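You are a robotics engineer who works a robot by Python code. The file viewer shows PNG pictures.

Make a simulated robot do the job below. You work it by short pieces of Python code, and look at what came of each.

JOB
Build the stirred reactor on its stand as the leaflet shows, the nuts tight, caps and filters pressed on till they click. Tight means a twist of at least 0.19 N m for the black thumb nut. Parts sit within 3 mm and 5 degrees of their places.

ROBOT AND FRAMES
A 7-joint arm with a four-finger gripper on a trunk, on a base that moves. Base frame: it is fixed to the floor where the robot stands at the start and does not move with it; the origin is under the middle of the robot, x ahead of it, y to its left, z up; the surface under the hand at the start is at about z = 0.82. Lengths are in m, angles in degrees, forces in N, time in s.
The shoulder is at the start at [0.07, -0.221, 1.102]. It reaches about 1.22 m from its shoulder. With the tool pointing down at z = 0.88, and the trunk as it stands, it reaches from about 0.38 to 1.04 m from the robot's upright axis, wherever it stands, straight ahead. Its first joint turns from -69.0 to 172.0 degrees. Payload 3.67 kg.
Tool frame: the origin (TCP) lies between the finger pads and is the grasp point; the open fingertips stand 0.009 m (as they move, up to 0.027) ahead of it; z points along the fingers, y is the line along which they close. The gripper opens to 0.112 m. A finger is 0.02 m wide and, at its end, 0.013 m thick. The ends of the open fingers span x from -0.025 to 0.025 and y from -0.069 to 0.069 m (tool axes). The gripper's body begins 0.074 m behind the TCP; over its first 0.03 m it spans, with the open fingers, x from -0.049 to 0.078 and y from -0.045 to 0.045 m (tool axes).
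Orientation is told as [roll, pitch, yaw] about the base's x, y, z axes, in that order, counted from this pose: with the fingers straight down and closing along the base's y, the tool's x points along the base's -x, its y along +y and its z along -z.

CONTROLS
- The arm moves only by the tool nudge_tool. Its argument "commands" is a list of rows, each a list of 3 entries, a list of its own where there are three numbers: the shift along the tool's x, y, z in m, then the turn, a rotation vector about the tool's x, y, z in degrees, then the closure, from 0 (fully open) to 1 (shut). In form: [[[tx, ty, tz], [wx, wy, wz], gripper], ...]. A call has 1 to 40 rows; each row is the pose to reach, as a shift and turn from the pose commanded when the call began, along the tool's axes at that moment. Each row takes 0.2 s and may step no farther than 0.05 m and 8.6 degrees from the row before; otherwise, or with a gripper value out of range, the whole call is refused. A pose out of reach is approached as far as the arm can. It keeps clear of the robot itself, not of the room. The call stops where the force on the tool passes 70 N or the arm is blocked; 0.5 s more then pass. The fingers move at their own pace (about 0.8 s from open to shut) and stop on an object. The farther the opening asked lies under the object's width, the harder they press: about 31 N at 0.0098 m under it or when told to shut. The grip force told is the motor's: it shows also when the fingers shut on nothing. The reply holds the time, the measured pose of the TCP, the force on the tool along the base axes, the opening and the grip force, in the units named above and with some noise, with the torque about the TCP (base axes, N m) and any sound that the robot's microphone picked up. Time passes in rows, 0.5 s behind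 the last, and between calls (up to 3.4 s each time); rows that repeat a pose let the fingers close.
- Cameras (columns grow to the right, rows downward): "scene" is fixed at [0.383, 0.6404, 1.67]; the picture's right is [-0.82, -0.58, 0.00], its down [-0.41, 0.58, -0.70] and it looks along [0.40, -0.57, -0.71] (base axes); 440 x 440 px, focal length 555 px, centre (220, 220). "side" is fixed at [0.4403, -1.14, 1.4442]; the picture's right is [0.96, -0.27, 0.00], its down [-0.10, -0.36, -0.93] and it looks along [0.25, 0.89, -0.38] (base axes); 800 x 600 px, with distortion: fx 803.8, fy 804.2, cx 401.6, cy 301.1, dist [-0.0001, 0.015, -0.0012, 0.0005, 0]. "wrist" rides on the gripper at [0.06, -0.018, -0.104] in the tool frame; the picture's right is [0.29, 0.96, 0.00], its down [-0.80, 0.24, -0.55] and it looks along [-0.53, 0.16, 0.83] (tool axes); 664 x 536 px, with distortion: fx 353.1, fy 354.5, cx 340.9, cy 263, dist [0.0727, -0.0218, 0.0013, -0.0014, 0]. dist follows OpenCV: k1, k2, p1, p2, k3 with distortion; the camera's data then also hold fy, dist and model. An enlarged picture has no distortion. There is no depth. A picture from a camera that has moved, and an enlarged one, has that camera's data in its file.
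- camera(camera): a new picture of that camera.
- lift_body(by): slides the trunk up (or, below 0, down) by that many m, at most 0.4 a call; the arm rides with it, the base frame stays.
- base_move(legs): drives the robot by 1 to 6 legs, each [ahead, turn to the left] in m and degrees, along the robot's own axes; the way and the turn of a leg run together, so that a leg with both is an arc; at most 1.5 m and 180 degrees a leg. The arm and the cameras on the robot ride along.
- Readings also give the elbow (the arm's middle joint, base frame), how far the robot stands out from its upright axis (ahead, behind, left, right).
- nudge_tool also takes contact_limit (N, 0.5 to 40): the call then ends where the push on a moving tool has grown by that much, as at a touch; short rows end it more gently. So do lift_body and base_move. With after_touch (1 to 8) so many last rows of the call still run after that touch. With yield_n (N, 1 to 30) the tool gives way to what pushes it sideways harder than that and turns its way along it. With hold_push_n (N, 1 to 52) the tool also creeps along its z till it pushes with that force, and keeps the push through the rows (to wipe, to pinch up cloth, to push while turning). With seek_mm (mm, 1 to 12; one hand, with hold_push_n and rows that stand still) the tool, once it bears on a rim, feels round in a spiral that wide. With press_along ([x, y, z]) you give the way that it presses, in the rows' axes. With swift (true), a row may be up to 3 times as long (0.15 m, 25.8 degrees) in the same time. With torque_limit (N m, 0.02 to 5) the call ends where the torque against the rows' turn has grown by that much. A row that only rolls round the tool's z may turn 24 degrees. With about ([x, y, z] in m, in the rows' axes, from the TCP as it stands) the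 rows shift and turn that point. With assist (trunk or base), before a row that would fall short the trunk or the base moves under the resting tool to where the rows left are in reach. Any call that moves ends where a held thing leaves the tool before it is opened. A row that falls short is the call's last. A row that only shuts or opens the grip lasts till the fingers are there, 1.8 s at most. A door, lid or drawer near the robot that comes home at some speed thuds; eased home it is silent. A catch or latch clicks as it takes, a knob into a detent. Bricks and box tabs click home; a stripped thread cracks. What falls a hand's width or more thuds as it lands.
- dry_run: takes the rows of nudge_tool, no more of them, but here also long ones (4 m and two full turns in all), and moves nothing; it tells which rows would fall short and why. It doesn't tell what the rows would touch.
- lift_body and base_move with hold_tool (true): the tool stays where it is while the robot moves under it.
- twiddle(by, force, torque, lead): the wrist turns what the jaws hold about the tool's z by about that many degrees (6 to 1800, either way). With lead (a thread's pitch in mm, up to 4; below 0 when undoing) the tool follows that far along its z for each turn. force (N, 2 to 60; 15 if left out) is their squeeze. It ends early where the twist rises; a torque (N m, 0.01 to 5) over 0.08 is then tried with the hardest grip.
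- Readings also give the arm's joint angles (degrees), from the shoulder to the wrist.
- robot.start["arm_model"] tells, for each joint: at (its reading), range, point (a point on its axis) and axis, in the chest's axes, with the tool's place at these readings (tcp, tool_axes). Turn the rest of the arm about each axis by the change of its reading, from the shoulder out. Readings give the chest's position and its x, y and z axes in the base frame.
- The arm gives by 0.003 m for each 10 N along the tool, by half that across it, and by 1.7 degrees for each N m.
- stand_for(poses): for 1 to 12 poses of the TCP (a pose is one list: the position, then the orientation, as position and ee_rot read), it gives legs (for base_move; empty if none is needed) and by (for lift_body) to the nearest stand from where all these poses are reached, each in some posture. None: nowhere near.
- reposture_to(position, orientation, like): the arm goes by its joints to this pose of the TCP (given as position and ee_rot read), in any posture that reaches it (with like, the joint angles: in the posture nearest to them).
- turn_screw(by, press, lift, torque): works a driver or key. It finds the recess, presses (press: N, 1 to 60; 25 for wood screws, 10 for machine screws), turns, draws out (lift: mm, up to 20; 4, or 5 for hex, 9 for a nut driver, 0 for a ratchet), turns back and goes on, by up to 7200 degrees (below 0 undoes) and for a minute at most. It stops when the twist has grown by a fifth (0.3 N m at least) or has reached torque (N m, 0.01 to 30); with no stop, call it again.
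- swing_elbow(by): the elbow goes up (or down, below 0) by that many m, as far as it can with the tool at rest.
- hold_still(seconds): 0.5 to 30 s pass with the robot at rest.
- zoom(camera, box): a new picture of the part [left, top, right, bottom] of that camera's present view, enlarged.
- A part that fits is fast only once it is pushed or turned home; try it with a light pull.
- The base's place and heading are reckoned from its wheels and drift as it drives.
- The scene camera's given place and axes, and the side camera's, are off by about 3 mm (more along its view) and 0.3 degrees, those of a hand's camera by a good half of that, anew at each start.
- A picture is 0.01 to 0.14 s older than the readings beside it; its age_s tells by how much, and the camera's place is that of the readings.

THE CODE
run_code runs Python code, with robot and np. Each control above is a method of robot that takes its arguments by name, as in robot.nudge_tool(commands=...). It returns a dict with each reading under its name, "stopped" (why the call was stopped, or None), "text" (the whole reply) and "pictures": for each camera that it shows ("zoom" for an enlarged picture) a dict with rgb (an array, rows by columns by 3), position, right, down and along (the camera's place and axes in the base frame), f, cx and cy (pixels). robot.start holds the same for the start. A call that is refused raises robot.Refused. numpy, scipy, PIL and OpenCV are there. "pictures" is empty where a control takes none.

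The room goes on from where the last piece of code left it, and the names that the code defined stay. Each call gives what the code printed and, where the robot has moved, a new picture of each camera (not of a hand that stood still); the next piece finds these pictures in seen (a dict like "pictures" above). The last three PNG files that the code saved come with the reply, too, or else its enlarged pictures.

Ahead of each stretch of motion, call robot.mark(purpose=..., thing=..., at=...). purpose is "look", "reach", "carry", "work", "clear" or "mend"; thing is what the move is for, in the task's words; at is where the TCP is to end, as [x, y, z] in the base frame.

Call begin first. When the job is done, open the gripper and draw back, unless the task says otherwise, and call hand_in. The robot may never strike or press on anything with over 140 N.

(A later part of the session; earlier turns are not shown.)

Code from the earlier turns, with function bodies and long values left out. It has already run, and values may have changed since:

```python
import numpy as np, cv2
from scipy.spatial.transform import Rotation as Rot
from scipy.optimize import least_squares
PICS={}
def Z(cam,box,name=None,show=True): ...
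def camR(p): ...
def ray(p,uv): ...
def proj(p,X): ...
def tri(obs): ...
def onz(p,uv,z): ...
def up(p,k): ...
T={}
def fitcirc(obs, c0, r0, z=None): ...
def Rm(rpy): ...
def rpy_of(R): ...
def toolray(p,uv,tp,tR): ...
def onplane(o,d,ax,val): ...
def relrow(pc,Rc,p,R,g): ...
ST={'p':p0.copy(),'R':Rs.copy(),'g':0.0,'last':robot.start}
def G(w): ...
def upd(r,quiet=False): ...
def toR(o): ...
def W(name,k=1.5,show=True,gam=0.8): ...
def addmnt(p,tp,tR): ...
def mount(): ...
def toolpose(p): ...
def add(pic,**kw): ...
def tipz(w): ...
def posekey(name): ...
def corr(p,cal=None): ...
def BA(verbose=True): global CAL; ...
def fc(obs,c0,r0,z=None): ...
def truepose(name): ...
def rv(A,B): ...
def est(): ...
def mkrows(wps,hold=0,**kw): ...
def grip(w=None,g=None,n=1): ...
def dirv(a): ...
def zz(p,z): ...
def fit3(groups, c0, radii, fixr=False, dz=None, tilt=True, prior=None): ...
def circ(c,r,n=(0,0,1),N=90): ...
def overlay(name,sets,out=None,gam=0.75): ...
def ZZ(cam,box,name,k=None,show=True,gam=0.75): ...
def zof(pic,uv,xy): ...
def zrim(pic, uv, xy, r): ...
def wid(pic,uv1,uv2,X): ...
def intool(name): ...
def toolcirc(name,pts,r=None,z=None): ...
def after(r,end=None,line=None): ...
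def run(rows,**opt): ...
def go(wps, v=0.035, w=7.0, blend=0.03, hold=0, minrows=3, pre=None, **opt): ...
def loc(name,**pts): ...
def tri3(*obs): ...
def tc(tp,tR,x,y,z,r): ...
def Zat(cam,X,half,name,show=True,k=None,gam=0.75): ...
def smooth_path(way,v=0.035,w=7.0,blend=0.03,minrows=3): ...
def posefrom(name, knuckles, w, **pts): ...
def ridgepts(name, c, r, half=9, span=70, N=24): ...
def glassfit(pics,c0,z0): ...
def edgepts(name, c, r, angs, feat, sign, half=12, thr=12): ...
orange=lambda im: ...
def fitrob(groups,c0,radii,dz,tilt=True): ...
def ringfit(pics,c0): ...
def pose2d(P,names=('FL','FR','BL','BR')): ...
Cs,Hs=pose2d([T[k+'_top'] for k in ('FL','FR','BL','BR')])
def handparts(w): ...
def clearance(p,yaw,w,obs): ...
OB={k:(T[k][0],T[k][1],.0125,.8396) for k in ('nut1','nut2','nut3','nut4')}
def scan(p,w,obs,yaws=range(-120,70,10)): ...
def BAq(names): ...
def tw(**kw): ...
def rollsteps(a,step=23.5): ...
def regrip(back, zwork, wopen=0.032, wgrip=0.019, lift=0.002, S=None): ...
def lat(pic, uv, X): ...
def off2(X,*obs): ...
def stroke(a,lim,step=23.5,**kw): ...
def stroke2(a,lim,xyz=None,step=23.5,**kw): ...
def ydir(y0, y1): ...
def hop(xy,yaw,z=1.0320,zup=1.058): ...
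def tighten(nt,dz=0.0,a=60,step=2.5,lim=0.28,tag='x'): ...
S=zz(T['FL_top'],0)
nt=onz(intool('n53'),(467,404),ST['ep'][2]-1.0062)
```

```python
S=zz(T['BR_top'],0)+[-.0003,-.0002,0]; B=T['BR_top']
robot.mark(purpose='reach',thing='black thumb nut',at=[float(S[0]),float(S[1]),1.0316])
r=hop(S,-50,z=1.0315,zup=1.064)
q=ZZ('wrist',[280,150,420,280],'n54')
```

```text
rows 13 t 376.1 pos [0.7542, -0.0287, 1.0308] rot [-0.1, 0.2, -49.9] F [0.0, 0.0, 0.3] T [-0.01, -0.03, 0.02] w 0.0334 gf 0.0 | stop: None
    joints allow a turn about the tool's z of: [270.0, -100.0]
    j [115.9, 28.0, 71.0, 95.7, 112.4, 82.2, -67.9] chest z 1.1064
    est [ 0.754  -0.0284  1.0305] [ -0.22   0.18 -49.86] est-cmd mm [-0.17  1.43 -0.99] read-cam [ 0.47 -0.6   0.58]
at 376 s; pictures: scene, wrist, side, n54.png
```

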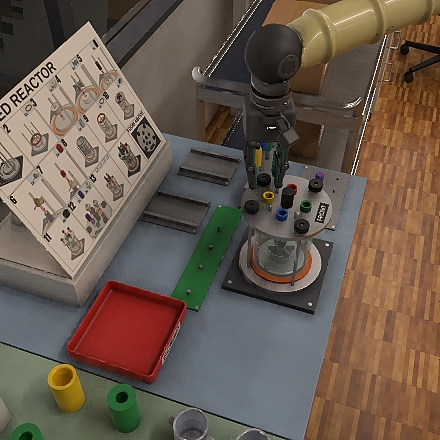

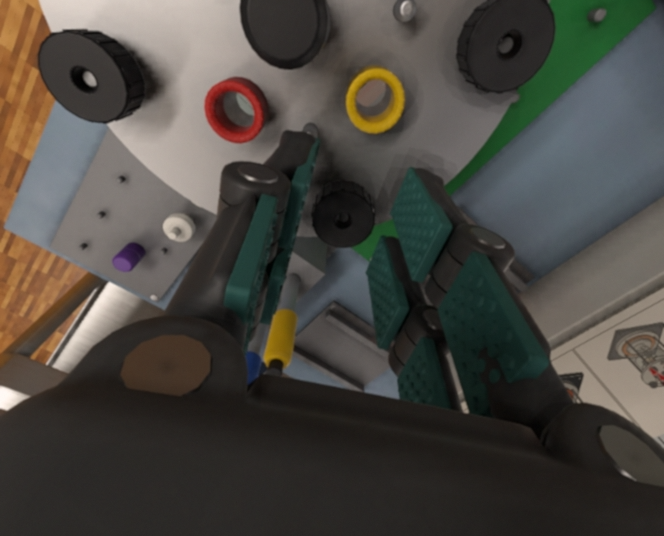

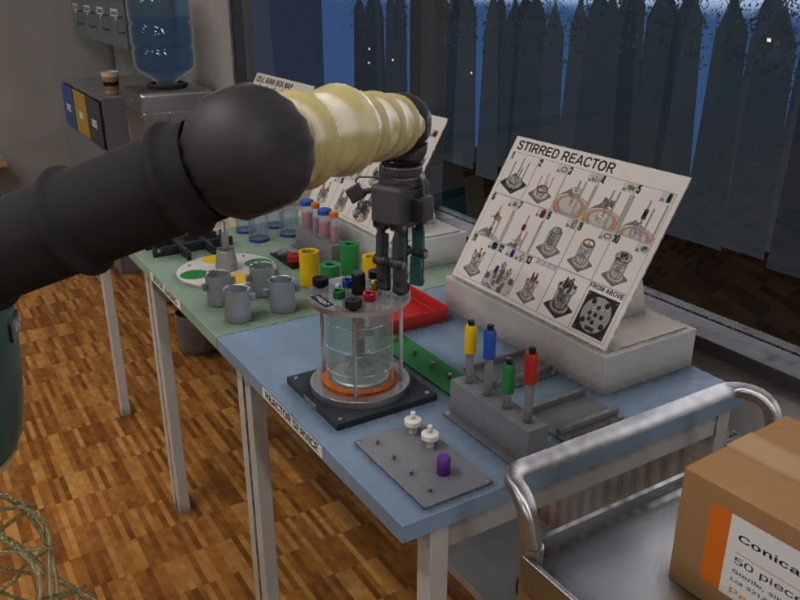

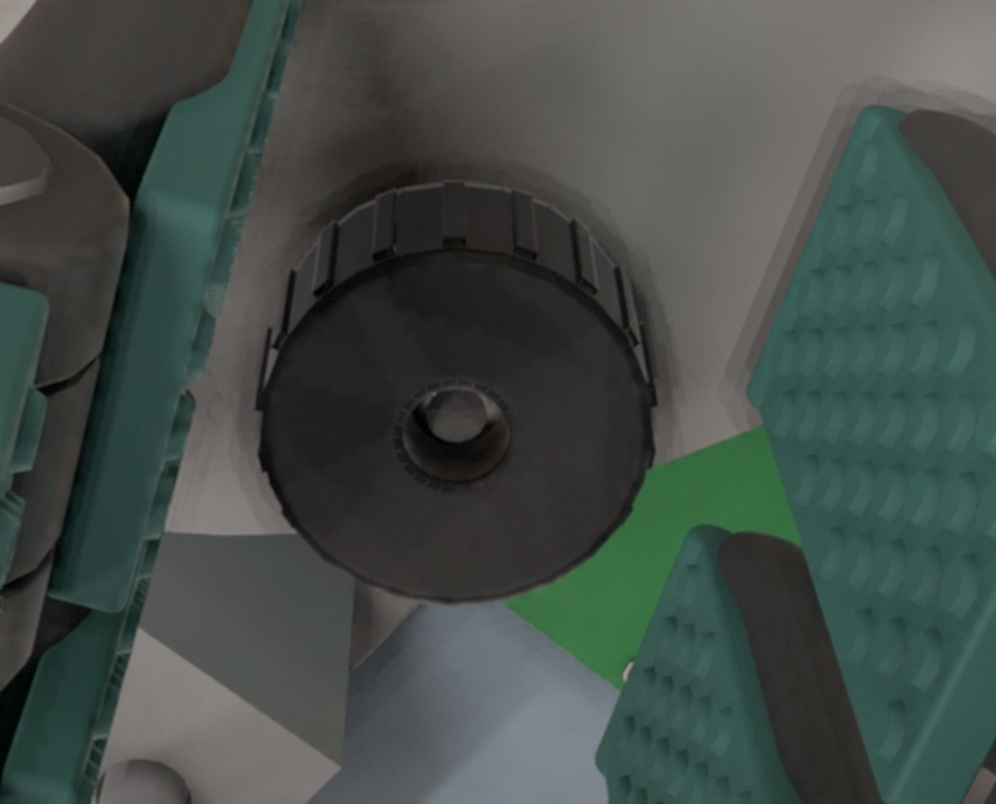

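```python
nt=onz(intool('n54'),(457,433),ST['ep'][2]-1.0061); print('nut in tool',nt)
robot.mark(purpose='work',thing='black thumb nut',at=[float(S[0]),float(S[1]),1.0314])
r=tighten(nt,dz=-.0006,a=45,step=1.2,lim=0.29,tag='br')
```

```text
nut in tool [-0.0018 -0.0001  0.0244]
rows 2 t 376.8 pos [0.7548, -0.0304, 1.0308] rot [-0.2, 0.1, -50.0] F [0.1, -1.0, 0.8] T [-0.02, 0.0, -0.02] w 0.0218 gf 26.9 | stop: None
    joints allow a turn about the tool's z of: [270.0, -100.0]
    j [115.9, 28.1, 71.0, 95.6, 112.4, 82.4, -68.0] chest z 1.1064
    est [ 0.7544 -0.0303  1.0309] [ -0.11   0.23 -49.82] est-cmd mm [-0.67  0.75 -1.25] read-cam [ 0.85 -0.13 -0.1 ]
rows 39 t 378.1 pos [0.7547, -0.0304, 1.0307] rot [-0.1, 0.0, -52.4] F [-0.8, 1.3, 1.5] T [-0.07, 0.09, -0.11] w 0.0218 gf 26.7 | stop: stopped in row 4: the torque grew by the amount asked; the commanded pose is now the measured one
    joints allow a turn about the tool's z of: [270.0, -110.0] / stopped in row 4: the torque grew by the amount asked; the commanded pose is now the measured one
    j [116.2, 28.0, 70.7, 95.7, 112.5, 82.1, -65.6] chest z 1.1064
    est [ 0.7545 -0.0305  1.0314] [ -0.07  -0.04 -52.27] est-cmd mm [-0.54  0.62 -0.7 ] read-cam [ 0.4   0.13 -1.4 ]
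    joint 7 moved 2.4
turned 2.4
at 378 s; pictures: scene, wrist, side, t_o2.png
```

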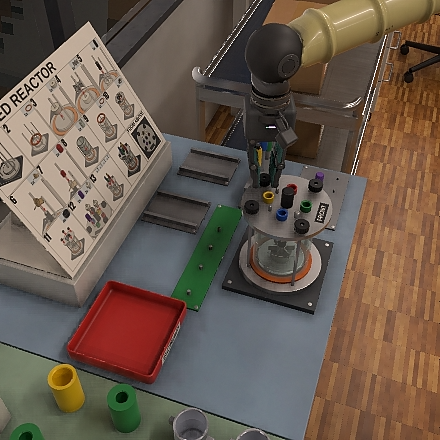

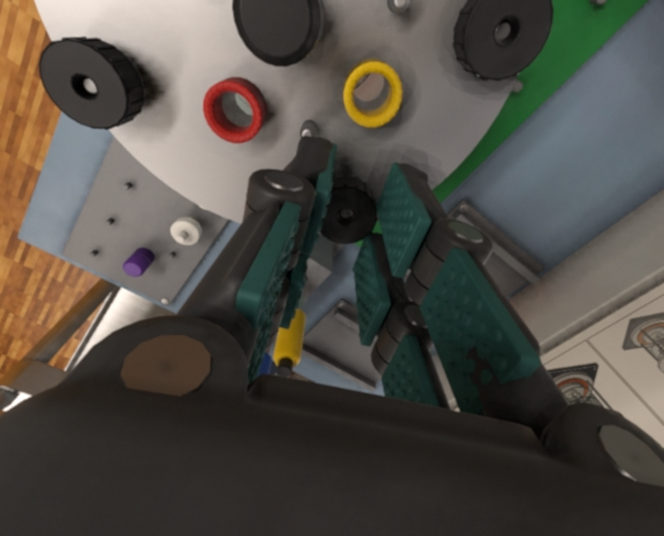

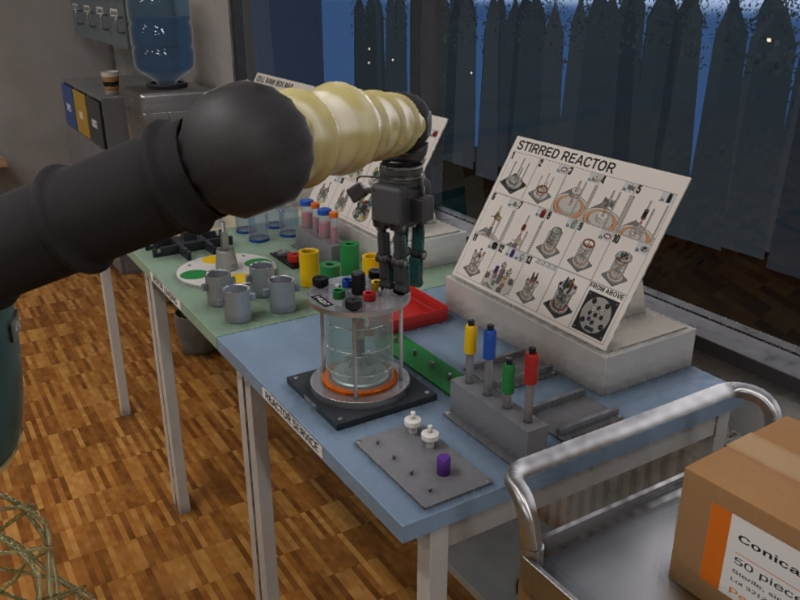

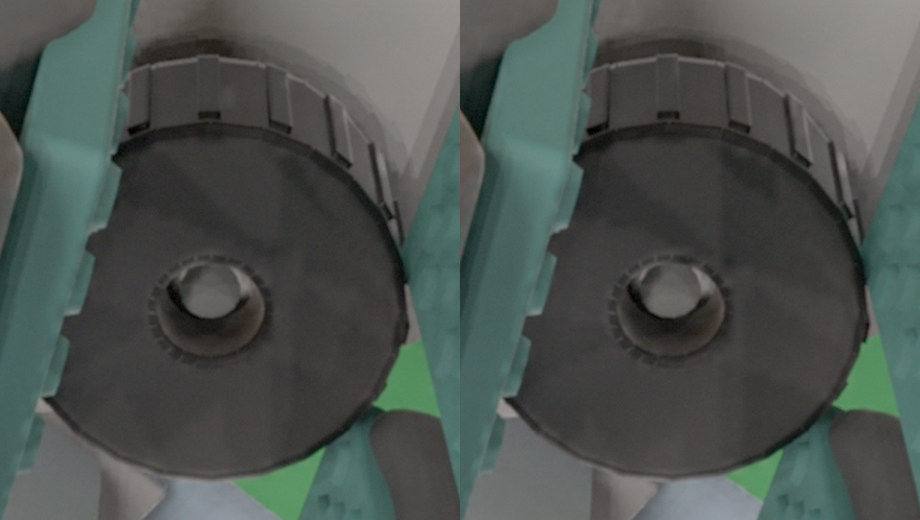

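```python
q=Zat('scene',zz(Cs,1.0),0.065,'c1',show=False)
q=Zat('side',zz(Cs,1.0),0.065,'c2',show=False)
names=['Lg','Ly','Lb','Lr','LpP','LpL','LpR']
sets=[np.vstack([circ(T[k],0.010,N=24) for k in names[:4]]),np.array([T[k] for k in names])]
overlay('c1',sets,'t_o1'); overlay('c2',sets,'t_o2')
for k in names: print(k,T[k],np.round(proj(corr('c1'),T[k])[0],1),np.round(proj(corr('c2'),T[k])[0],1))
q=ZZ('side',[440,130,700,350],'t_l')
```

```text
Traceback (most recent call last):
  File "code146", line 1, in <module>
    q=Zat('scene',zz(Cs,1.0),0.065,'c1',show=False)
  File "code49", line 6, in Zat
    return ZZ(cam,[max(0,u-a),max(0,v-b),min(w,u+a),min(h,v+b)],name,k=k,show=show,gam=gam)
  File "code29", line 12, in ZZ
    assert name not in PICS or name.startswith('t'), 'name in use'
           ^^^^^^^^^^^^^^^^^^^^^^^^^^^^^^^^^^^^^^^^
AssertionError: name in use
at 378 s; pictures: none, as the robot has not moved
```

```python
print(sorted(k for k in PICS if not k.startswith('_')))
q=Zat('scene',zz(Cs,1.0),0.065,'pp1',show=False)
q=Zat('side',zz(Cs,1.0),0.065,'pp2',show=False)
names=['Lg','Ly','Lb','Lr','LpP','LpL','LpR']
sets=[np.vstack([circ(T[k],0.010,N=24) for k in names[:4]]),np.array([T[k] for k in names])]
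overlay('pp1',sets,'t_o1'); overlay('pp2',sets,'t_o2')
for k in names: print(k,T[k],np.round(proj(corr('pp1'),T[k])[0],1),np.round(proj(corr('pp2'),T[k])[0],1))
q=ZZ('side',[450,230,620,350],'t_l')
```

```text
['a1', 'a10', 'a2', 'a3', 'a4', 'a5', 'a6', 'a7', 'a8', 'a9', 'b1', 'b2', 'b3', 'b4', 'b5', 'bla', 'blb', 'bra', 'brb', 'c1', 'c2', 'c3', 'c4', 'c5', 'c6', 'c7', 'd1', 'd2', 'fla', 'flb', 'fra', 'frb', 'g1', 'g2', 'g2b', 'g3', 'g4', 'g4a', 'g5', 'g5a', 'g6', 'g7', 'g8', 'gl1', 'gl2', 'gl3', 'gl4', 'gl5', 'gl6', 'gl7', 'gl8', 'gl9', 'l1', 'l2', 'n1', 'n10', 'n11', 'n12', 'n13', 'n14', 'n15', 'n16', 'n17', 'n18', 'n19', 'n2', 'n20', 'n21', 'n22', 'n23', 'n24', 'n25', 'n26', 'n27', 'n28', 'n29', 'n3', 'n30', 'n31', 'n32', 'n33', 'n34', 'n35', 'n36', 'n37', 'n38', 'n39', 'n4', 'n40', 'n41', 'n42', 'n43', 'n44', 'n45', 'n46', 'n47', 'n48', 'n49', 'n5', 'n50', 'n51', 'n52', 'n53', 'n54', 'n6', 'n7', 'n8', 'n9', 'p1', 'p2', 'p3', 'r1', 's1', 's2', 's3', 's4', 's5', 's6', 's7', 's8', 't1', 't2', 't3', 't4', 't5', 't_a', 't_b', 'w0', 'w0u', 'w1', 'w10', 'w11', 'w12', 'w13', 'w14', 'w15', 'w16', 'w17', 'w18', 'w19', 'w1a', 'w1b', 'w2', 'w20', 'w21', 'w22', 'w23', 'w24', 'w25', 'w26', 'w27', 'w28', 'w29', 'w2a', 'w30', 'w31', 'w32', 'w33', 'w34', 'w3a', 'w4a', 'w5a', 'w6a', 'w7a', 'w8a', 'w8b', 'w9a', 'wf1', 'wf2']
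Lg [ 0.6597 -0.0173  1.0025] [667.3 481.9] [216.4 320.7]
Ly [0.7251 0.0013 1.0024] [210.9 373.2] [586.2 242.4]
Lb [0.6833 0.0243 1.0024] [377.  580.8] [305.9 219.8]
Lr [ 0.7022 -0.0408  1.0025] [492.6 277.1] [510.7 346.1]
LpP [0.6625 0.0083 1.0016] [560.9 580.3] [201.7 269.6]
LpL [0.7092 0.0221 1.0014] [228.4 502.7] [462.5 215.2]
LpR [ 0.7222 -0.0241  1.0012] [318.2 292.3] [607.1 305.2]
at 378 s; pictures: t_o1.png, t_o2.png, t_l.png
```

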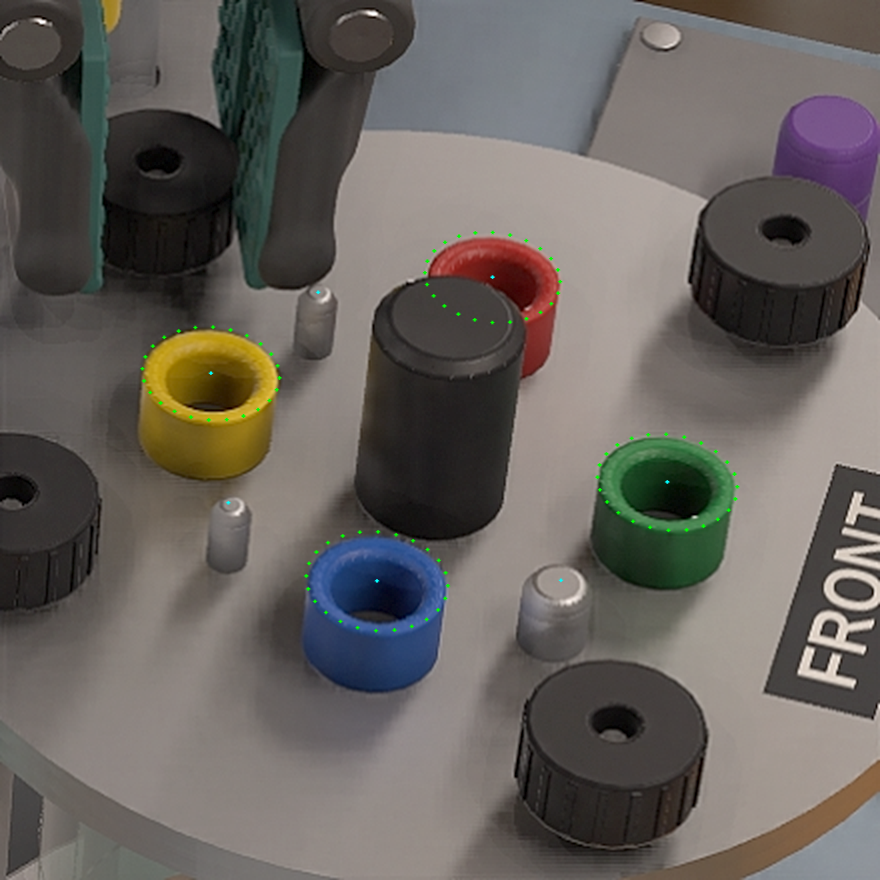

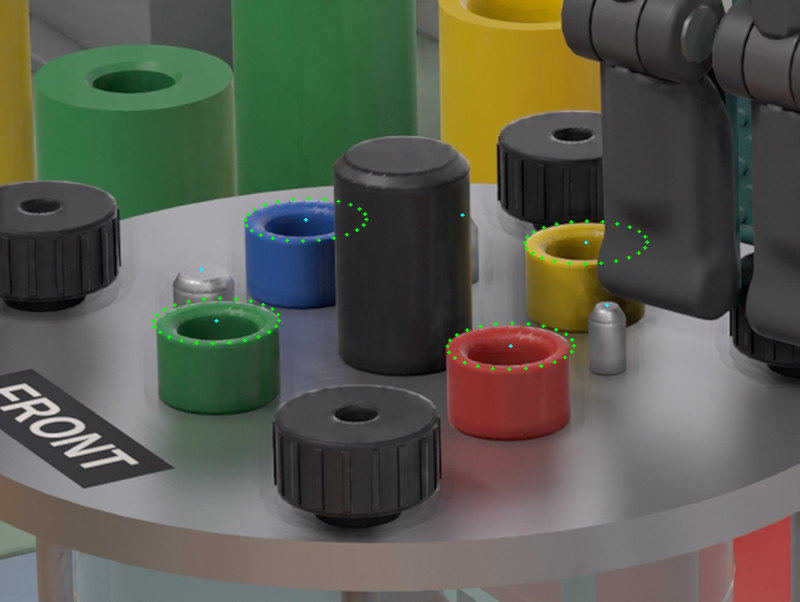

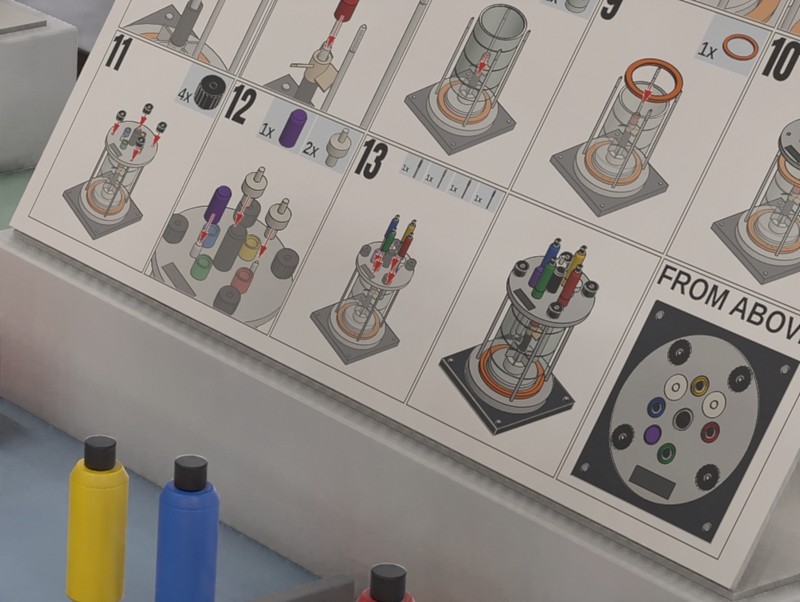

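```python
obs={'LpP':((558,585),(204,274)),'LpR':((318,294),(607,306)),'Lg':((665,484),(219,322)),'Lr':((494,281),(509,348)),'Lb':((376,584),(307,222)),'Ly':((209,376),(585,244))}
M={k:tri3(('pp1',a),('pp2',b)) for k,(a,b) in obs.items()}
c0=np.mean([T[k] for k in M],0)
def tf(v,X): return c0+Rot.from_euler('z',v[3]).apply(X-c0)+v[:3]
s=least_squares(lambda v:np.concatenate([tf(v,T[k])-M[k] for k in M]),np.zeros(4),x_scale=.001); print(s.x*[1000,1000,1000,57.3],np.abs(s.fun).max()*1000)
F={k:tf(s.x,T[k]) for k in names}
for k in F: print(k,F[k])
Kn=np.mean([F[k] for k in names[:4]],0); print('centre',Kn, 'knob',tri3(('pp1',(451,320)),('pp2',(402,156))))
LB={'knob':(Kn[0],Kn[1],.011,1.0242)}
for k in names[:4]: LB[k]=(F[k][0],F[k][1],.0098,1.0022)
for k in ['FL','BL','FR','BR']: LB[k]=(T[k+'_top'][0],T[k+'_top'][1],.0127,1.0063)
print('cap'); scan(zz(F['LpP'],1.0365),0.0156,LB,yaws=range(-150,70,10)); scan(zz(F['LpP'],1.0365),0.0205,LB,yaws=range(-150,70,10))
for k in ['LpL','LpR']:
    print(k,np.degrees(np.arctan2(*(F[k]-Kn)[[1,0]]))); scan(zz(F[k],1.0355),0.0222,LB,yaws=range(-150,70,10)); scan(zz(F[k],1.0355),0.030,LB,yaws=range(-150,70,10))
print(np.degrees(np.arctan2(*(F['LpP']-Kn)[[1,0]])), [ (w,round(tipz(w),4)) for w in (.0,.01,.0156,.022,.03,.04)])
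```

```text
tri [0.6628 0.0085 1.0007] [0.08, 0.08]
tri [ 0.7221 -0.024   1.001 ] [0.04, 0.04]
tri [ 0.66   -0.0172  1.0022] [0.11, 0.11]
tri [ 0.7019 -0.0406  1.0021] [0.08, 0.08]
tri [0.6834 0.0245 1.0019] [0.1, 0.1]
tri [0.7251 0.0017 1.0021] [0.1, 0.1]
[ 0.0695  0.1919 -0.4546 -0.0933] 0.4534634315931374
Lg [ 0.6597 -0.0171  1.0021]
Ly [0.7252 0.0015 1.002 ]
Lb [0.6834 0.0245 1.0019]
Lr [ 0.7022 -0.0406  1.002 ]
LpP [0.6625 0.0085 1.0011]
LpL [0.7094 0.0222 1.0009]
LpR [ 0.7222 -0.024   1.0007]
tri [ 0.6924 -0.0078  1.0238] [0.18, 0.18]
centre [ 0.6926 -0.0079  1.002 ] knob [ 0.6924 -0.0078  1.0238]
cap
-150:-3(knob) -140:0(knob) -130:2(knob) -120:3(knob) -110:2(knob) -100:1(knob) -90:-2(knob) -80:-5(knob) -70:-9(knob) -60:-7(knob) -50:-4(knob) -40:-2(knob) -30:1(knob) -20:-2(knob) -10:-4(knob) 0:-6(knob) 10:-9(knob) 20:-6(knob) 30:-3(knob) 40:0(knob) 50:2(knob) 60:3(knob)
-150:-5(knob) -140:-2(knob) -130:-1(knob) -120:1(knob) -110:-0(knob) -100:-2(knob) -90:-4(knob) -80:-7(knob) -70:-10(knob) -60:-7(knob) -50:-4(knob) -40:-2(knob) -30:2(knob) -20:-1(knob) -10:-4(knob) 0:-6(knob) 10:-9(knob) 20:-8(knob) 30:-5(knob) 40:-2(knob) 50:-1(knob) 60:1(knob)
LpL 60.98211886160308
-150:-6(knob) -140:-4(knob) -130:-1(knob) -120:3(knob) -110:-0(knob) -100:-3(knob) -90:-6(knob) -80:-9(knob) -70:-9(knob) -60:-6(knob) -50:-3(knob) -40:-1(knob) -30:0(knob) -20:-1(knob) -10:-2(knob) 0:-5(knob) 10:-8(knob) 20:-10(knob) 30:-6(knob) 40:-4(knob) 50:-1(knob) 60:3(knob)
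-150:-6(knob) -140:-3(knob) -130:1(knob) -120:6(knob) -110:2(knob) -100:-3(knob) -90:-6(knob) -80:-9(knob) -70:-11(knob) -60:-9(knob) -50:-7(knob) -40:-5(knob) -30:-3(knob) -20:-5(knob) -10:-6(knob) 0:-9(knob) 10:-11(knob) 20:-10(knob) 30:-6(knob) 40:-3(knob) 50:1(knob) 60:6(knob)
LpR -28.525274380966742
-150:-6(knob) -140:-4(knob) -130:-2(knob) -120:-1(knob) -110:-2(knob) -100:-3(knob) -90:-6(knob) -80:-9(knob) -70:-11(knob) -60:-7(knob) -50:-5(knob) -40:-2(knob) -30:2(knob) -20:-1(knob) -10:-4(knob) 0:-6(knob) 10:-10(knob) 20:-10(knob) 30:-6(knob) 40:-4(knob) 50:-2(knob) 60:-1(knob)
-150:-10(knob) -140:-8(knob) -130:-6(knob) -120:-4(knob) -110:-6(knob) -100:-7(knob) -90:-9(knob) -80:-11(knob) -70:-11(knob) -60:-7(knob) -50:-4(knob) -40:1(knob) -30:6(knob) -20:2(knob) -10:-3(knob) 0:-6(knob) 10:-10(knob) 20:-11(knob) 30:-10(knob) 40:-8(knob) 50:-6(knob) 60:-4(knob)
151.32476280164366 [(0.0, np.float64(0.0252)), (0.01, np.float64(0.0264)), (0.0156, np.float64(0.0268)), (0.022, np.float64(0.0271)), (0.03, np.float64(0.0272)), (0.04, np.float64(0.0269))]
at 378 s; pictures: none, as the robot has not moved
```

```python
PC=zz(OB['purple'][:2],0.8700)
scan(PC,0.030,{k:v for k,v in OB.items() if k!='purple'},yaws=range(-140,0,10))
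q=Zat('side',zz(PC,0.838),0.03,'pp3')
q=Zat('scene',zz(PC,0.838),0.04,'pp4')
wps=[(zz(ST['cp'],1.045),-52,G(.030)),([0.755,-0.06,1.06],-55,None),([0.742,-0.24,1.05],-75,None),(zz(PC,0.91),-85,None),(PC+[0,0,.016],-85,None),(PC+[0,0,.005],-85,None),(PC,-85,None)]
rows,_=mkrows(wps,v=0.033,w=8.2,blend=0.025); print(len(rows)); print(robot.dry_run(commands=rows)['text'])
```

```text
-140:18(filt2) -130:20(filt2) -120:23(filt2) -110:28(filt2) -100:31(filt2) -90:33(filt2) -80:30(filt2) -70:26(filt2) -60:22(filt2) -50:19(filt2) -40:19(filt2) -30:21(filt2) -20:25(filt2) -10:27(filt2)
17
every row is in reach
at 378 s; pictures: scene, wrist, side, pp3.png, pp4.png
```

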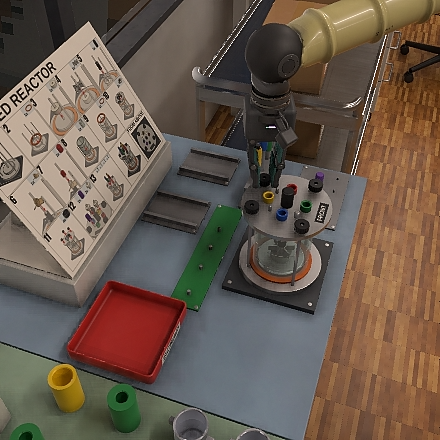

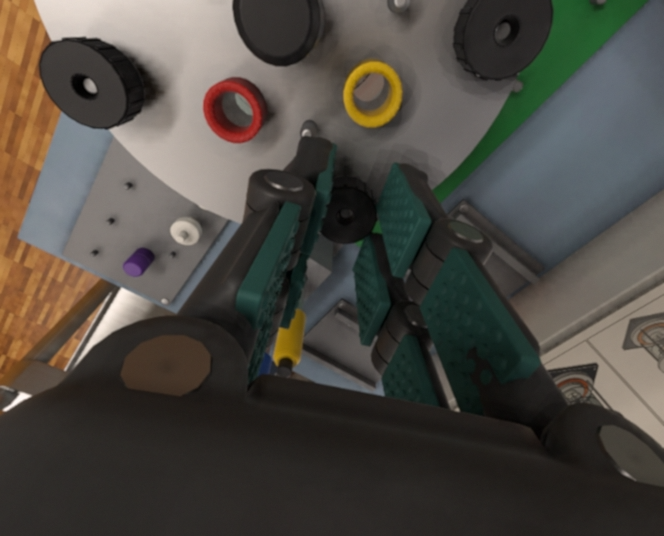

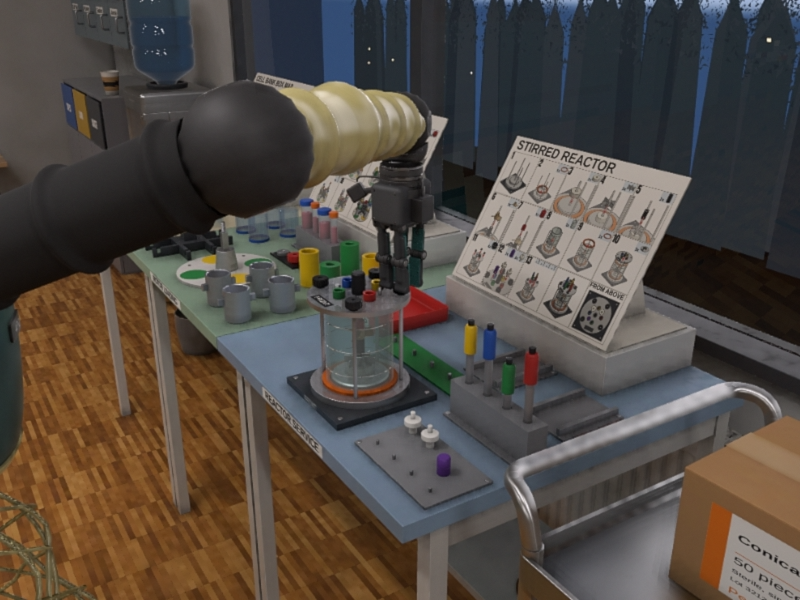

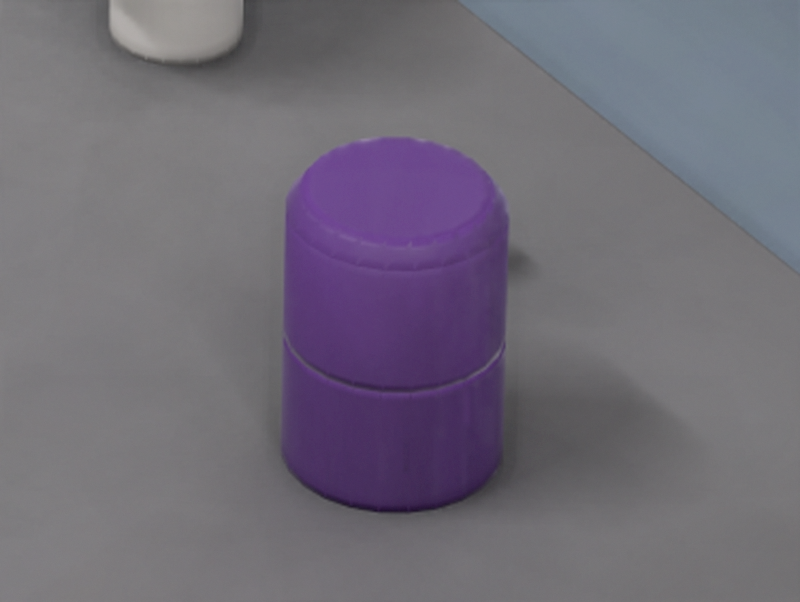

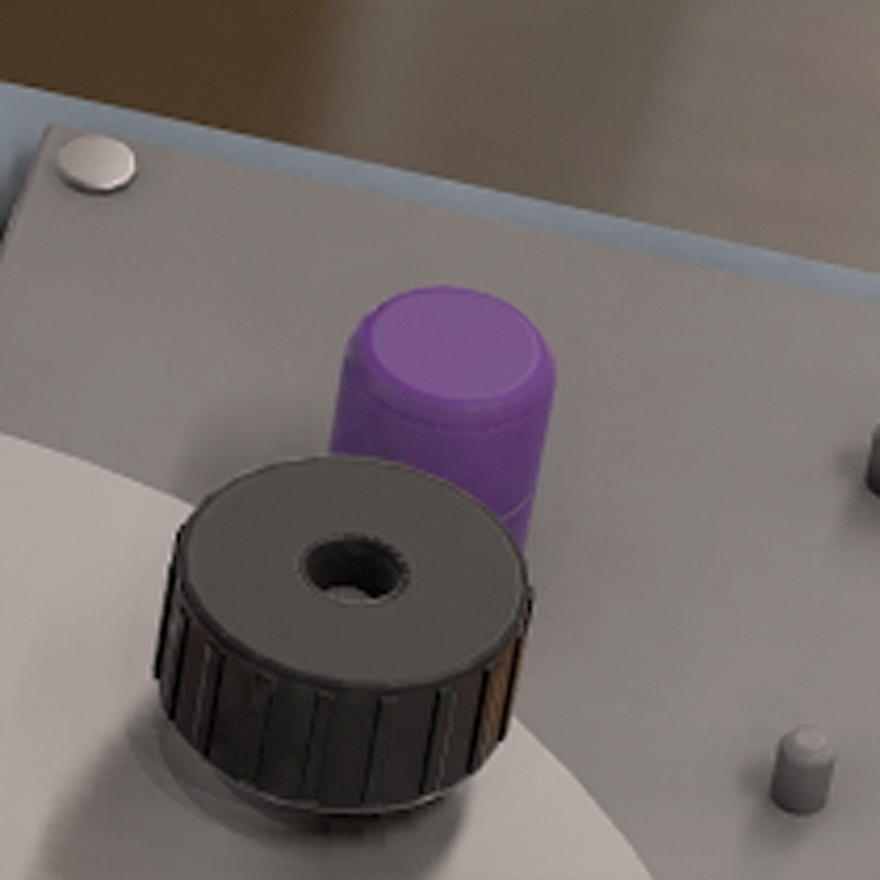

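```python
ct=tri3(('pp3',(398,190)),('pp4',(456,343))); print(PC, wid('pp3',(285,280),(508,280),ct), zrim('pp3',(392,512),ct,.009))
PC=zz((ct+PC)/2,0.8690)
robot.mark(purpose='reach',thing='purple cap',at=[float(x) for x in PC])
wps=[(zz(ST['cp'],1.045),-52,G(.030)),([0.755,-0.06,1.06],-55,None),([0.742,-0.24,1.05],-75,None),(zz(PC,0.91),-85,None),(PC+[0,0,.016],-85,None),(PC+[0,0,.005],-85,None),(PC,-85,None)]
r=go(wps,v=0.033,w=8.2,blend=0.025,pre=0.031)
q=ZZ('wrist',[280,150,420,280],'pp5')
```

```text
tri [ 0.7456 -0.2717  0.8494] [0.09, 0.09]
[ 0.7457 -0.2719  0.87  ] 0.018762219102501 0.823503040232736
rows 18 t 382.1 pos [0.7468, -0.2722, 0.869] rot [0.0, 0.0, -84.7] F [-0.3, 0.5, -0.8] T [-0.03, 0.04, 0.01] w 0.0298 gf 0.1 | stop: None
    joints allow a turn about the tool's z of: [250.0, -120.0]
    j [112.6, 48.9, 57.8, 103.3, 101.3, 72.5, -46.8] chest z 1.1049
    est [ 0.7467 -0.2727  0.8683] [  0.17   0.05 -84.68] est-cmd mm [ 1.05 -0.91 -0.67] read-cam [0.21 0.99 1.33]
at 382 s; pictures: scene, wrist, side, pp5.png
```

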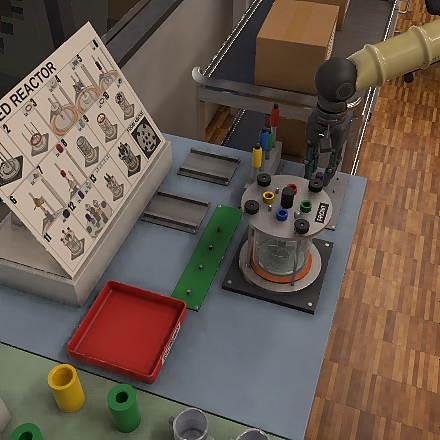

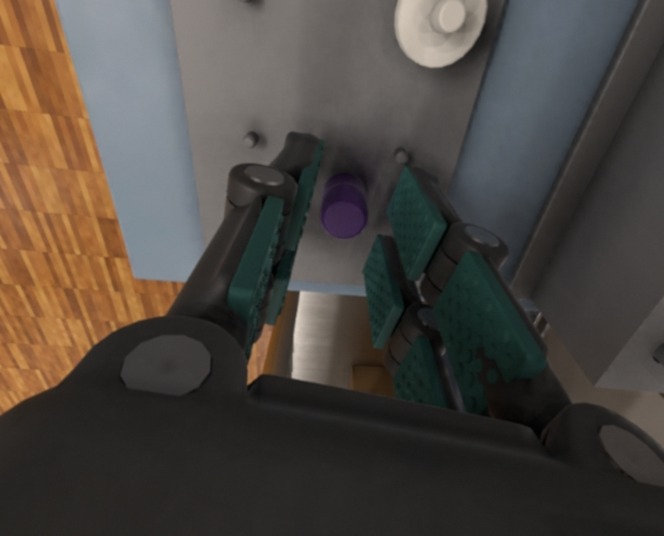

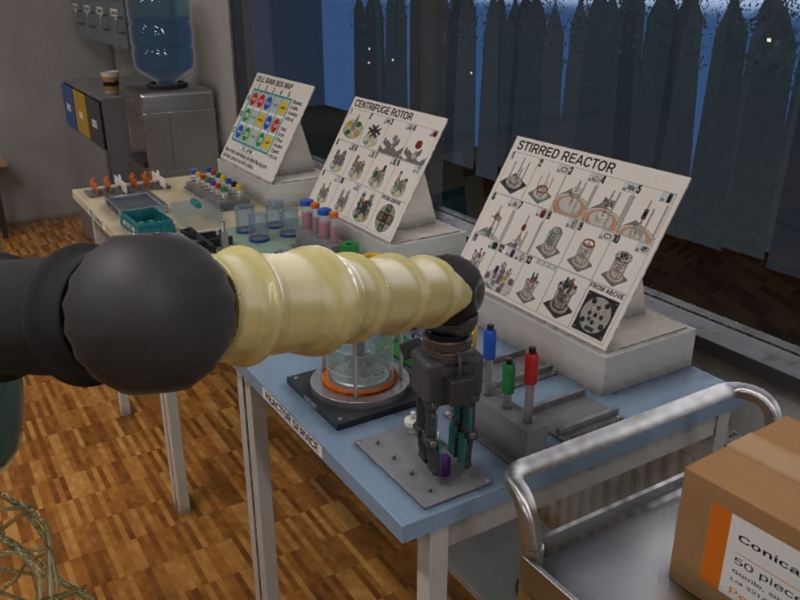

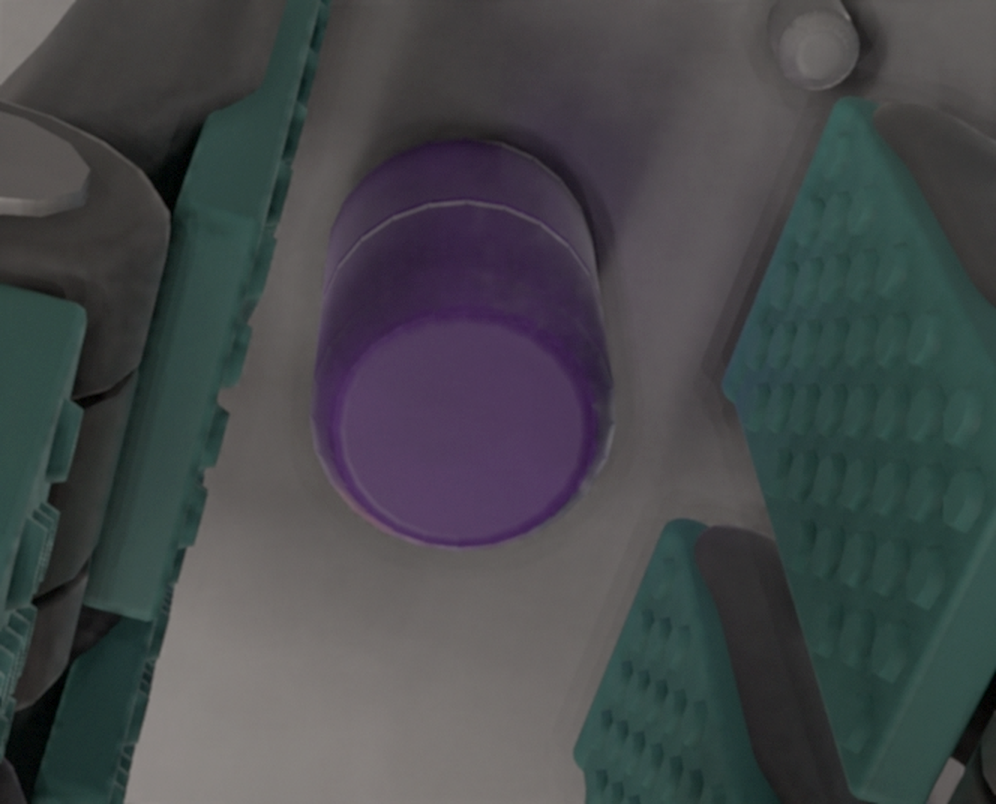

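```python
nt=onz(intool('pp5'),(463,428),ST['ep'][2]-0.8494); print('cap in tool',nt)
ST['cp']=ST['cp']+np.array([.0005,-.0005,-.0003]); ST['cR']=Rm([0.05,0,-84.8])
sh=[float(nt[0]*.7),float(nt[1]*.7),0.]
r=run([[sh,[0,0,0],G(.0055)]])
zc=ST['ep'][2]
q=ZZ('wrist',[280,150,420,280],'pp6',show=False)
if 0.0135<r['width']<0.018:
    OB.pop('purple',None)
    S=zz(F['LpP'],0)+[.0002,0,0]; B=zz(S,1.001); H=zz(S,1.0535); yc=-118.7
    robot.mark(purpose='carry',thing='purple cap',at=[float(S[0]),float(S[1]),1.0355])
    r=go([(zz(ST['cp'],0.90),-85,None),([0.72,-0.21,1.082],-98,None),(zz(S,1.084),yc,None),(H+[0,0,.010],yc,None),(H+[0,0,.003],yc,None),(H,yc,None)],v=0.033,blend=0.03)
    q=ZZ('wrist',[260,110,440,290],'pp7')
    q=Zat('side',zz(S,1.015),0.04,'pp8')
    q=Zat('scene',zz(S,1.015),0.04,'pp9')
```

```text
cap in tool [ 0.0012 -0.0007  0.0189]
rows 1 t 382.8 pos [0.7464, -0.2706, 0.8701] rot [0.0, 0.0, -84.7] F [-0.2, -0.9, 1.4] T [-0.02, -0.01, -0.01] w 0.0155 gf 25.4 | stop: None
    joints allow a turn about the tool's z of: [250.0, -120.0]
    j [112.6, 48.8, 57.8, 103.3, 101.4, 72.5, -46.7] chest z 1.1049
    est [ 0.7462 -0.2716  0.8697] [  0.09   0.08 -84.7 ] est-cmd mm [ 0.6  -0.16  1.01] read-cam [0.47 2.04 0.78]
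rows 19 t 386.9 pos [0.6621, 0.0089, 1.0548] rot [0.0, 0.0, -118.4] F [0.2, -0.2, -0.6] T [-0.02, 0.0, 0.03] w 0.0155 gf 26.0 | stop: None
    joints allow a turn about the tool's z of: [190.0, -190.0]
    j [125.5, 26.1, 66.0, 106.5, 119.0, 76.2, 8.4] chest z 1.1061
    est [0.6619 0.009  1.0542] [   0.26   -0.13 -118.44] est-cmd mm [-0.84  0.45  0.65] read-cam [ 0.38 -0.17  1.29]
at 387 s; pictures: scene, wrist, side, pp7.png, pp8.png, pp9.png
```

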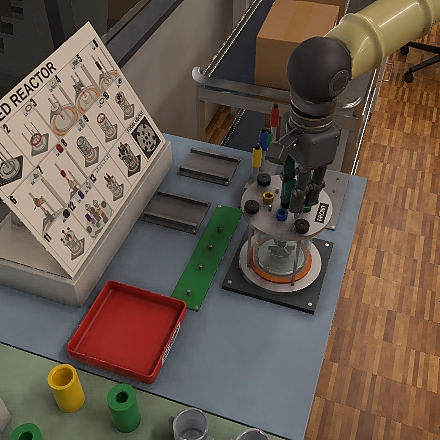

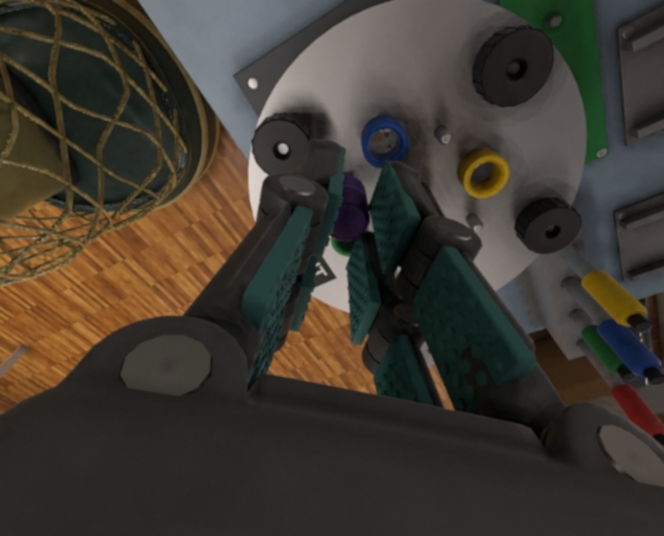

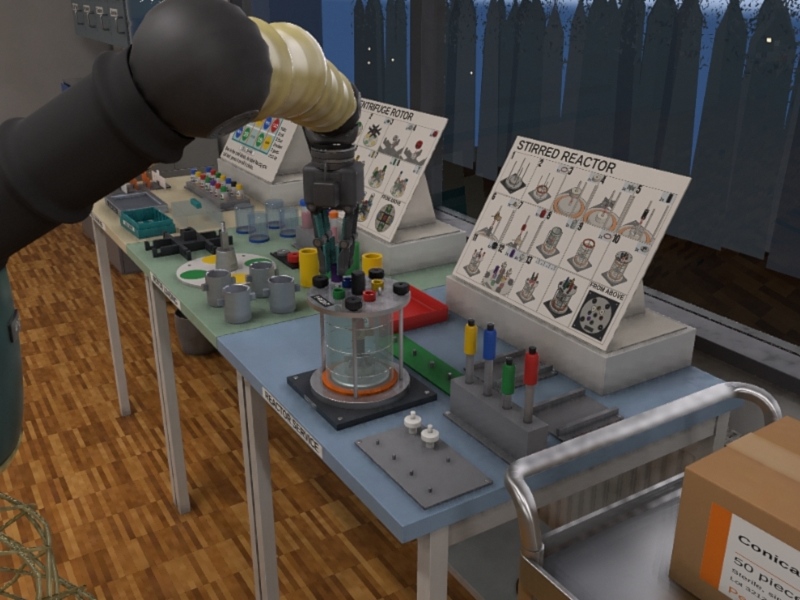

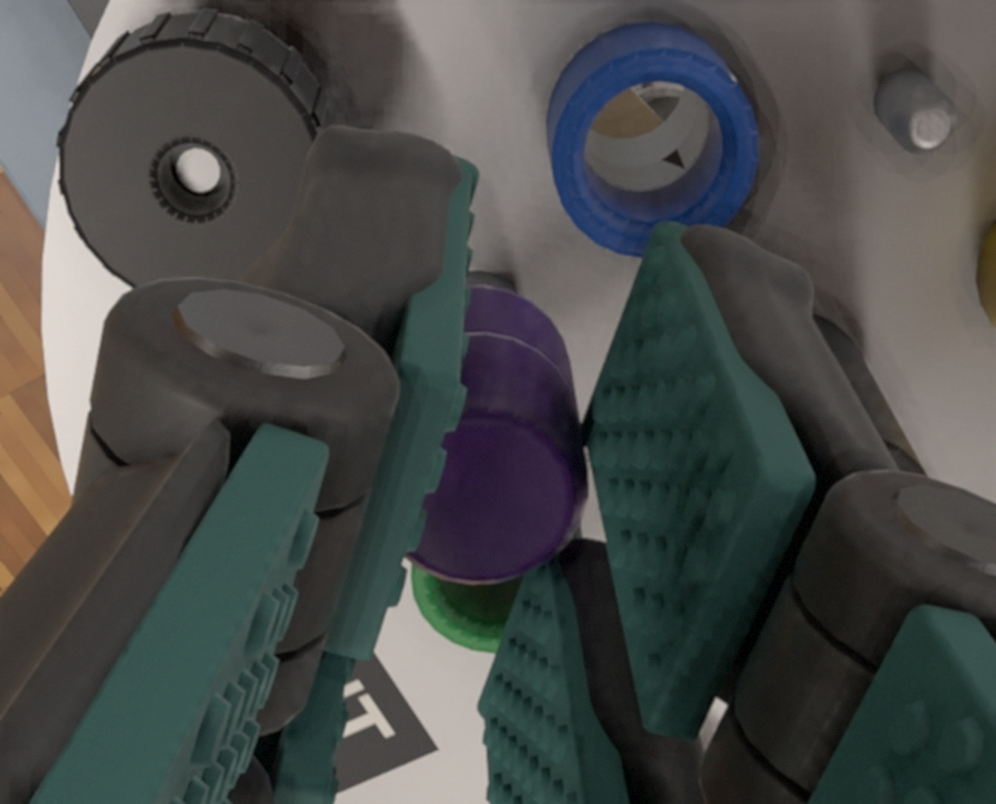

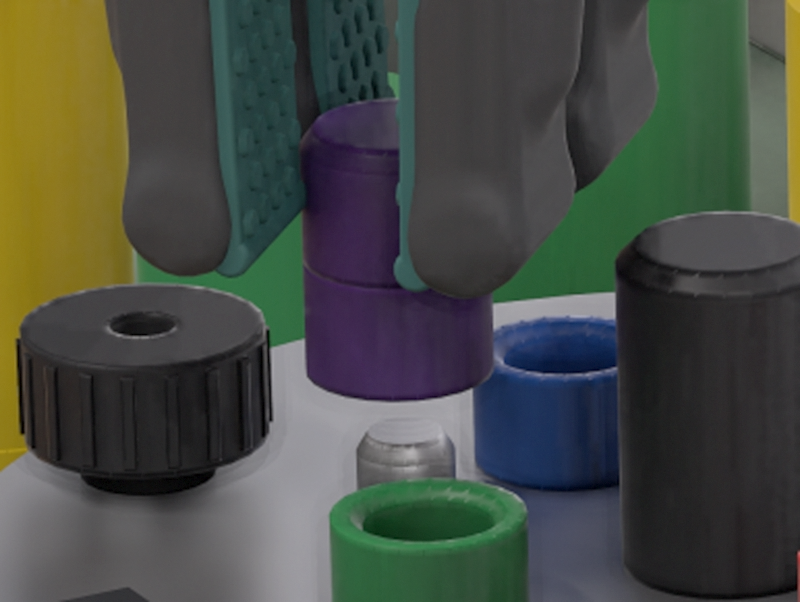

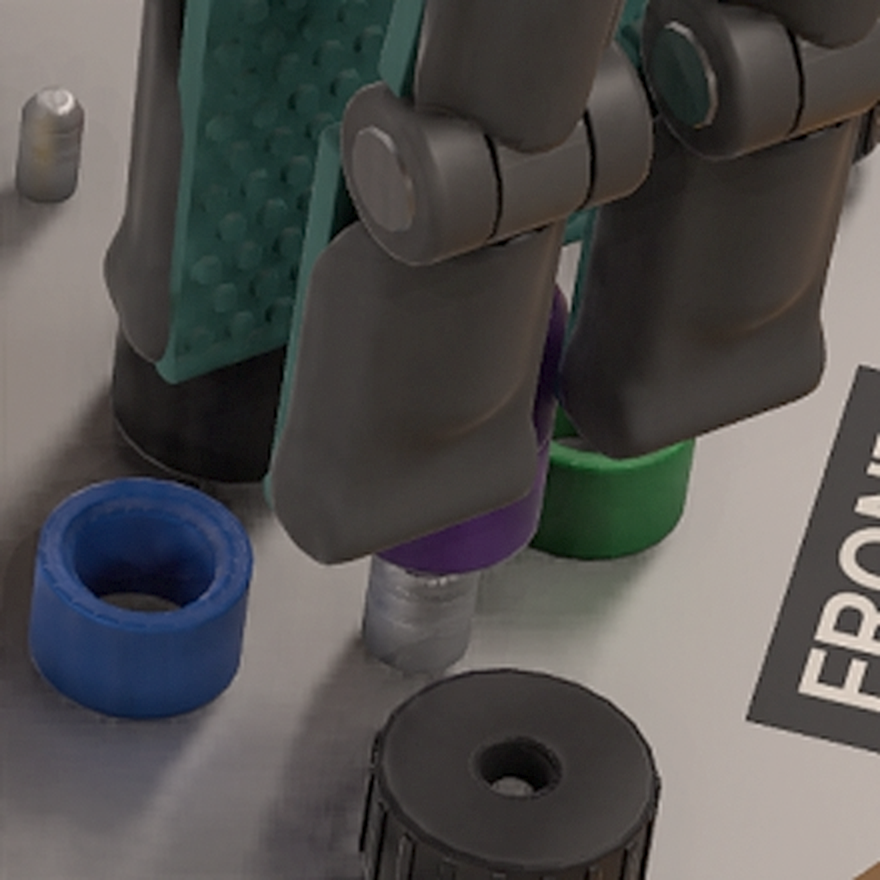

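```python
def rimfit(r,X0,*obs):
    def res(v): return [1000*(np.hypot(*(onz(corr(p),uv,v[2])-v)[:2])-r) for p,pts in obs for uv in pts]
    s=least_squares(res,X0,x_scale=.001); print('rim',s.x,'rms',np.round(np.sqrt(np.mean(s.fun**2)),2)); return s.x
cb=rimfit(.0091,zz(S,1.008),('pp8',[(305,368),(330,390),(399,401),(470,389),(493,367)]),('pp9',[(380,553),(420,570),(455,572),(500,563),(535,535)]))
print('off',(cb-B)*1000)
off2(B,('pp8',(406,470)),('pp9',(419,620)))
print(lat('pp8',(399.5,368),B))
print('pred',(ST['ep']+ST['eR']@np.array([0,0,.046])-B)*1000)
overlay('pp9',[circ(cb,.0091,N=40),circ(zz(B,0.9903),.005,N=20)],'t_o1')
```

```text
rim [0.6623 0.0087 1.0077] rms 0.27
off [-0.4688  0.1521  6.706 ]
lateral mm [-0.05  0.27] xy mm [-0.12 -0.38]
(array([ 0.982 , -0.1887]), -0.00037650906441567887)
pred [-0.7082  0.2579  7.1547]
at 387 s; pictures: t_o1.png
```

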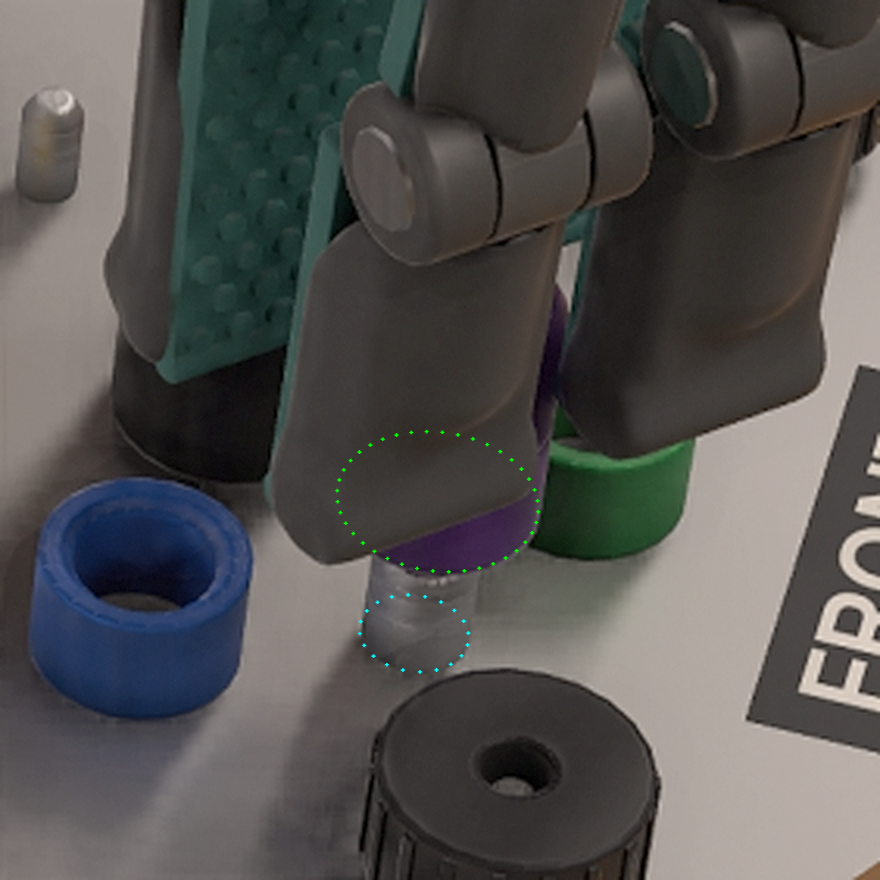

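```python
Sc=S+[.0004,-.0003,0]
robot.mark(purpose='work',thing='purple cap',at=[float(Sc[0]),float(Sc[1]),1.036])
rows=[relrow(ST['cp'],ST['cR'],zz(Sc,z),ST['cR'],ST['g']) for z in (1.0515,1.0485,1.046,1.0435,1.041,1.039,1.037,1.0355)]
r=run(rows,contact_limit=8)
print(r['text'].split('\n')[-1], ST['cp'])
q=Zat('side',zz(S,1.01),0.04,'pp10')
```

```text
rows 8 t 388.8 pos [0.6632, 0.0091, 1.0373] rot [-0.1, -0.1, -118.4] F [-2.8, -1.7, 5.4] T [-0.05, 0.12, 0.01] w 0.0155 gf 26.1 | stop: None
    joints allow a turn about the tool's z of: [190.0, -190.0]
    j [124.6, 26.0, 65.3, 106.8, 118.1, 75.1, 8.7] chest z 1.1062
    est [0.6632 0.0088 1.0373] [  -0.07   -0.24 -118.48] est-cmd mm [0.08 0.61 1.81] read-cam [-0.06  0.5  -0.02]
chest axes: [[1.0, 0.0, 0.0003], [0.0, 1.0, 0.0004], [-0.0003, -0.0004, 1.0]] [0.6631 0.0082 1.0355]
at 389 s; pictures: scene, wrist, side, pp10.png
```

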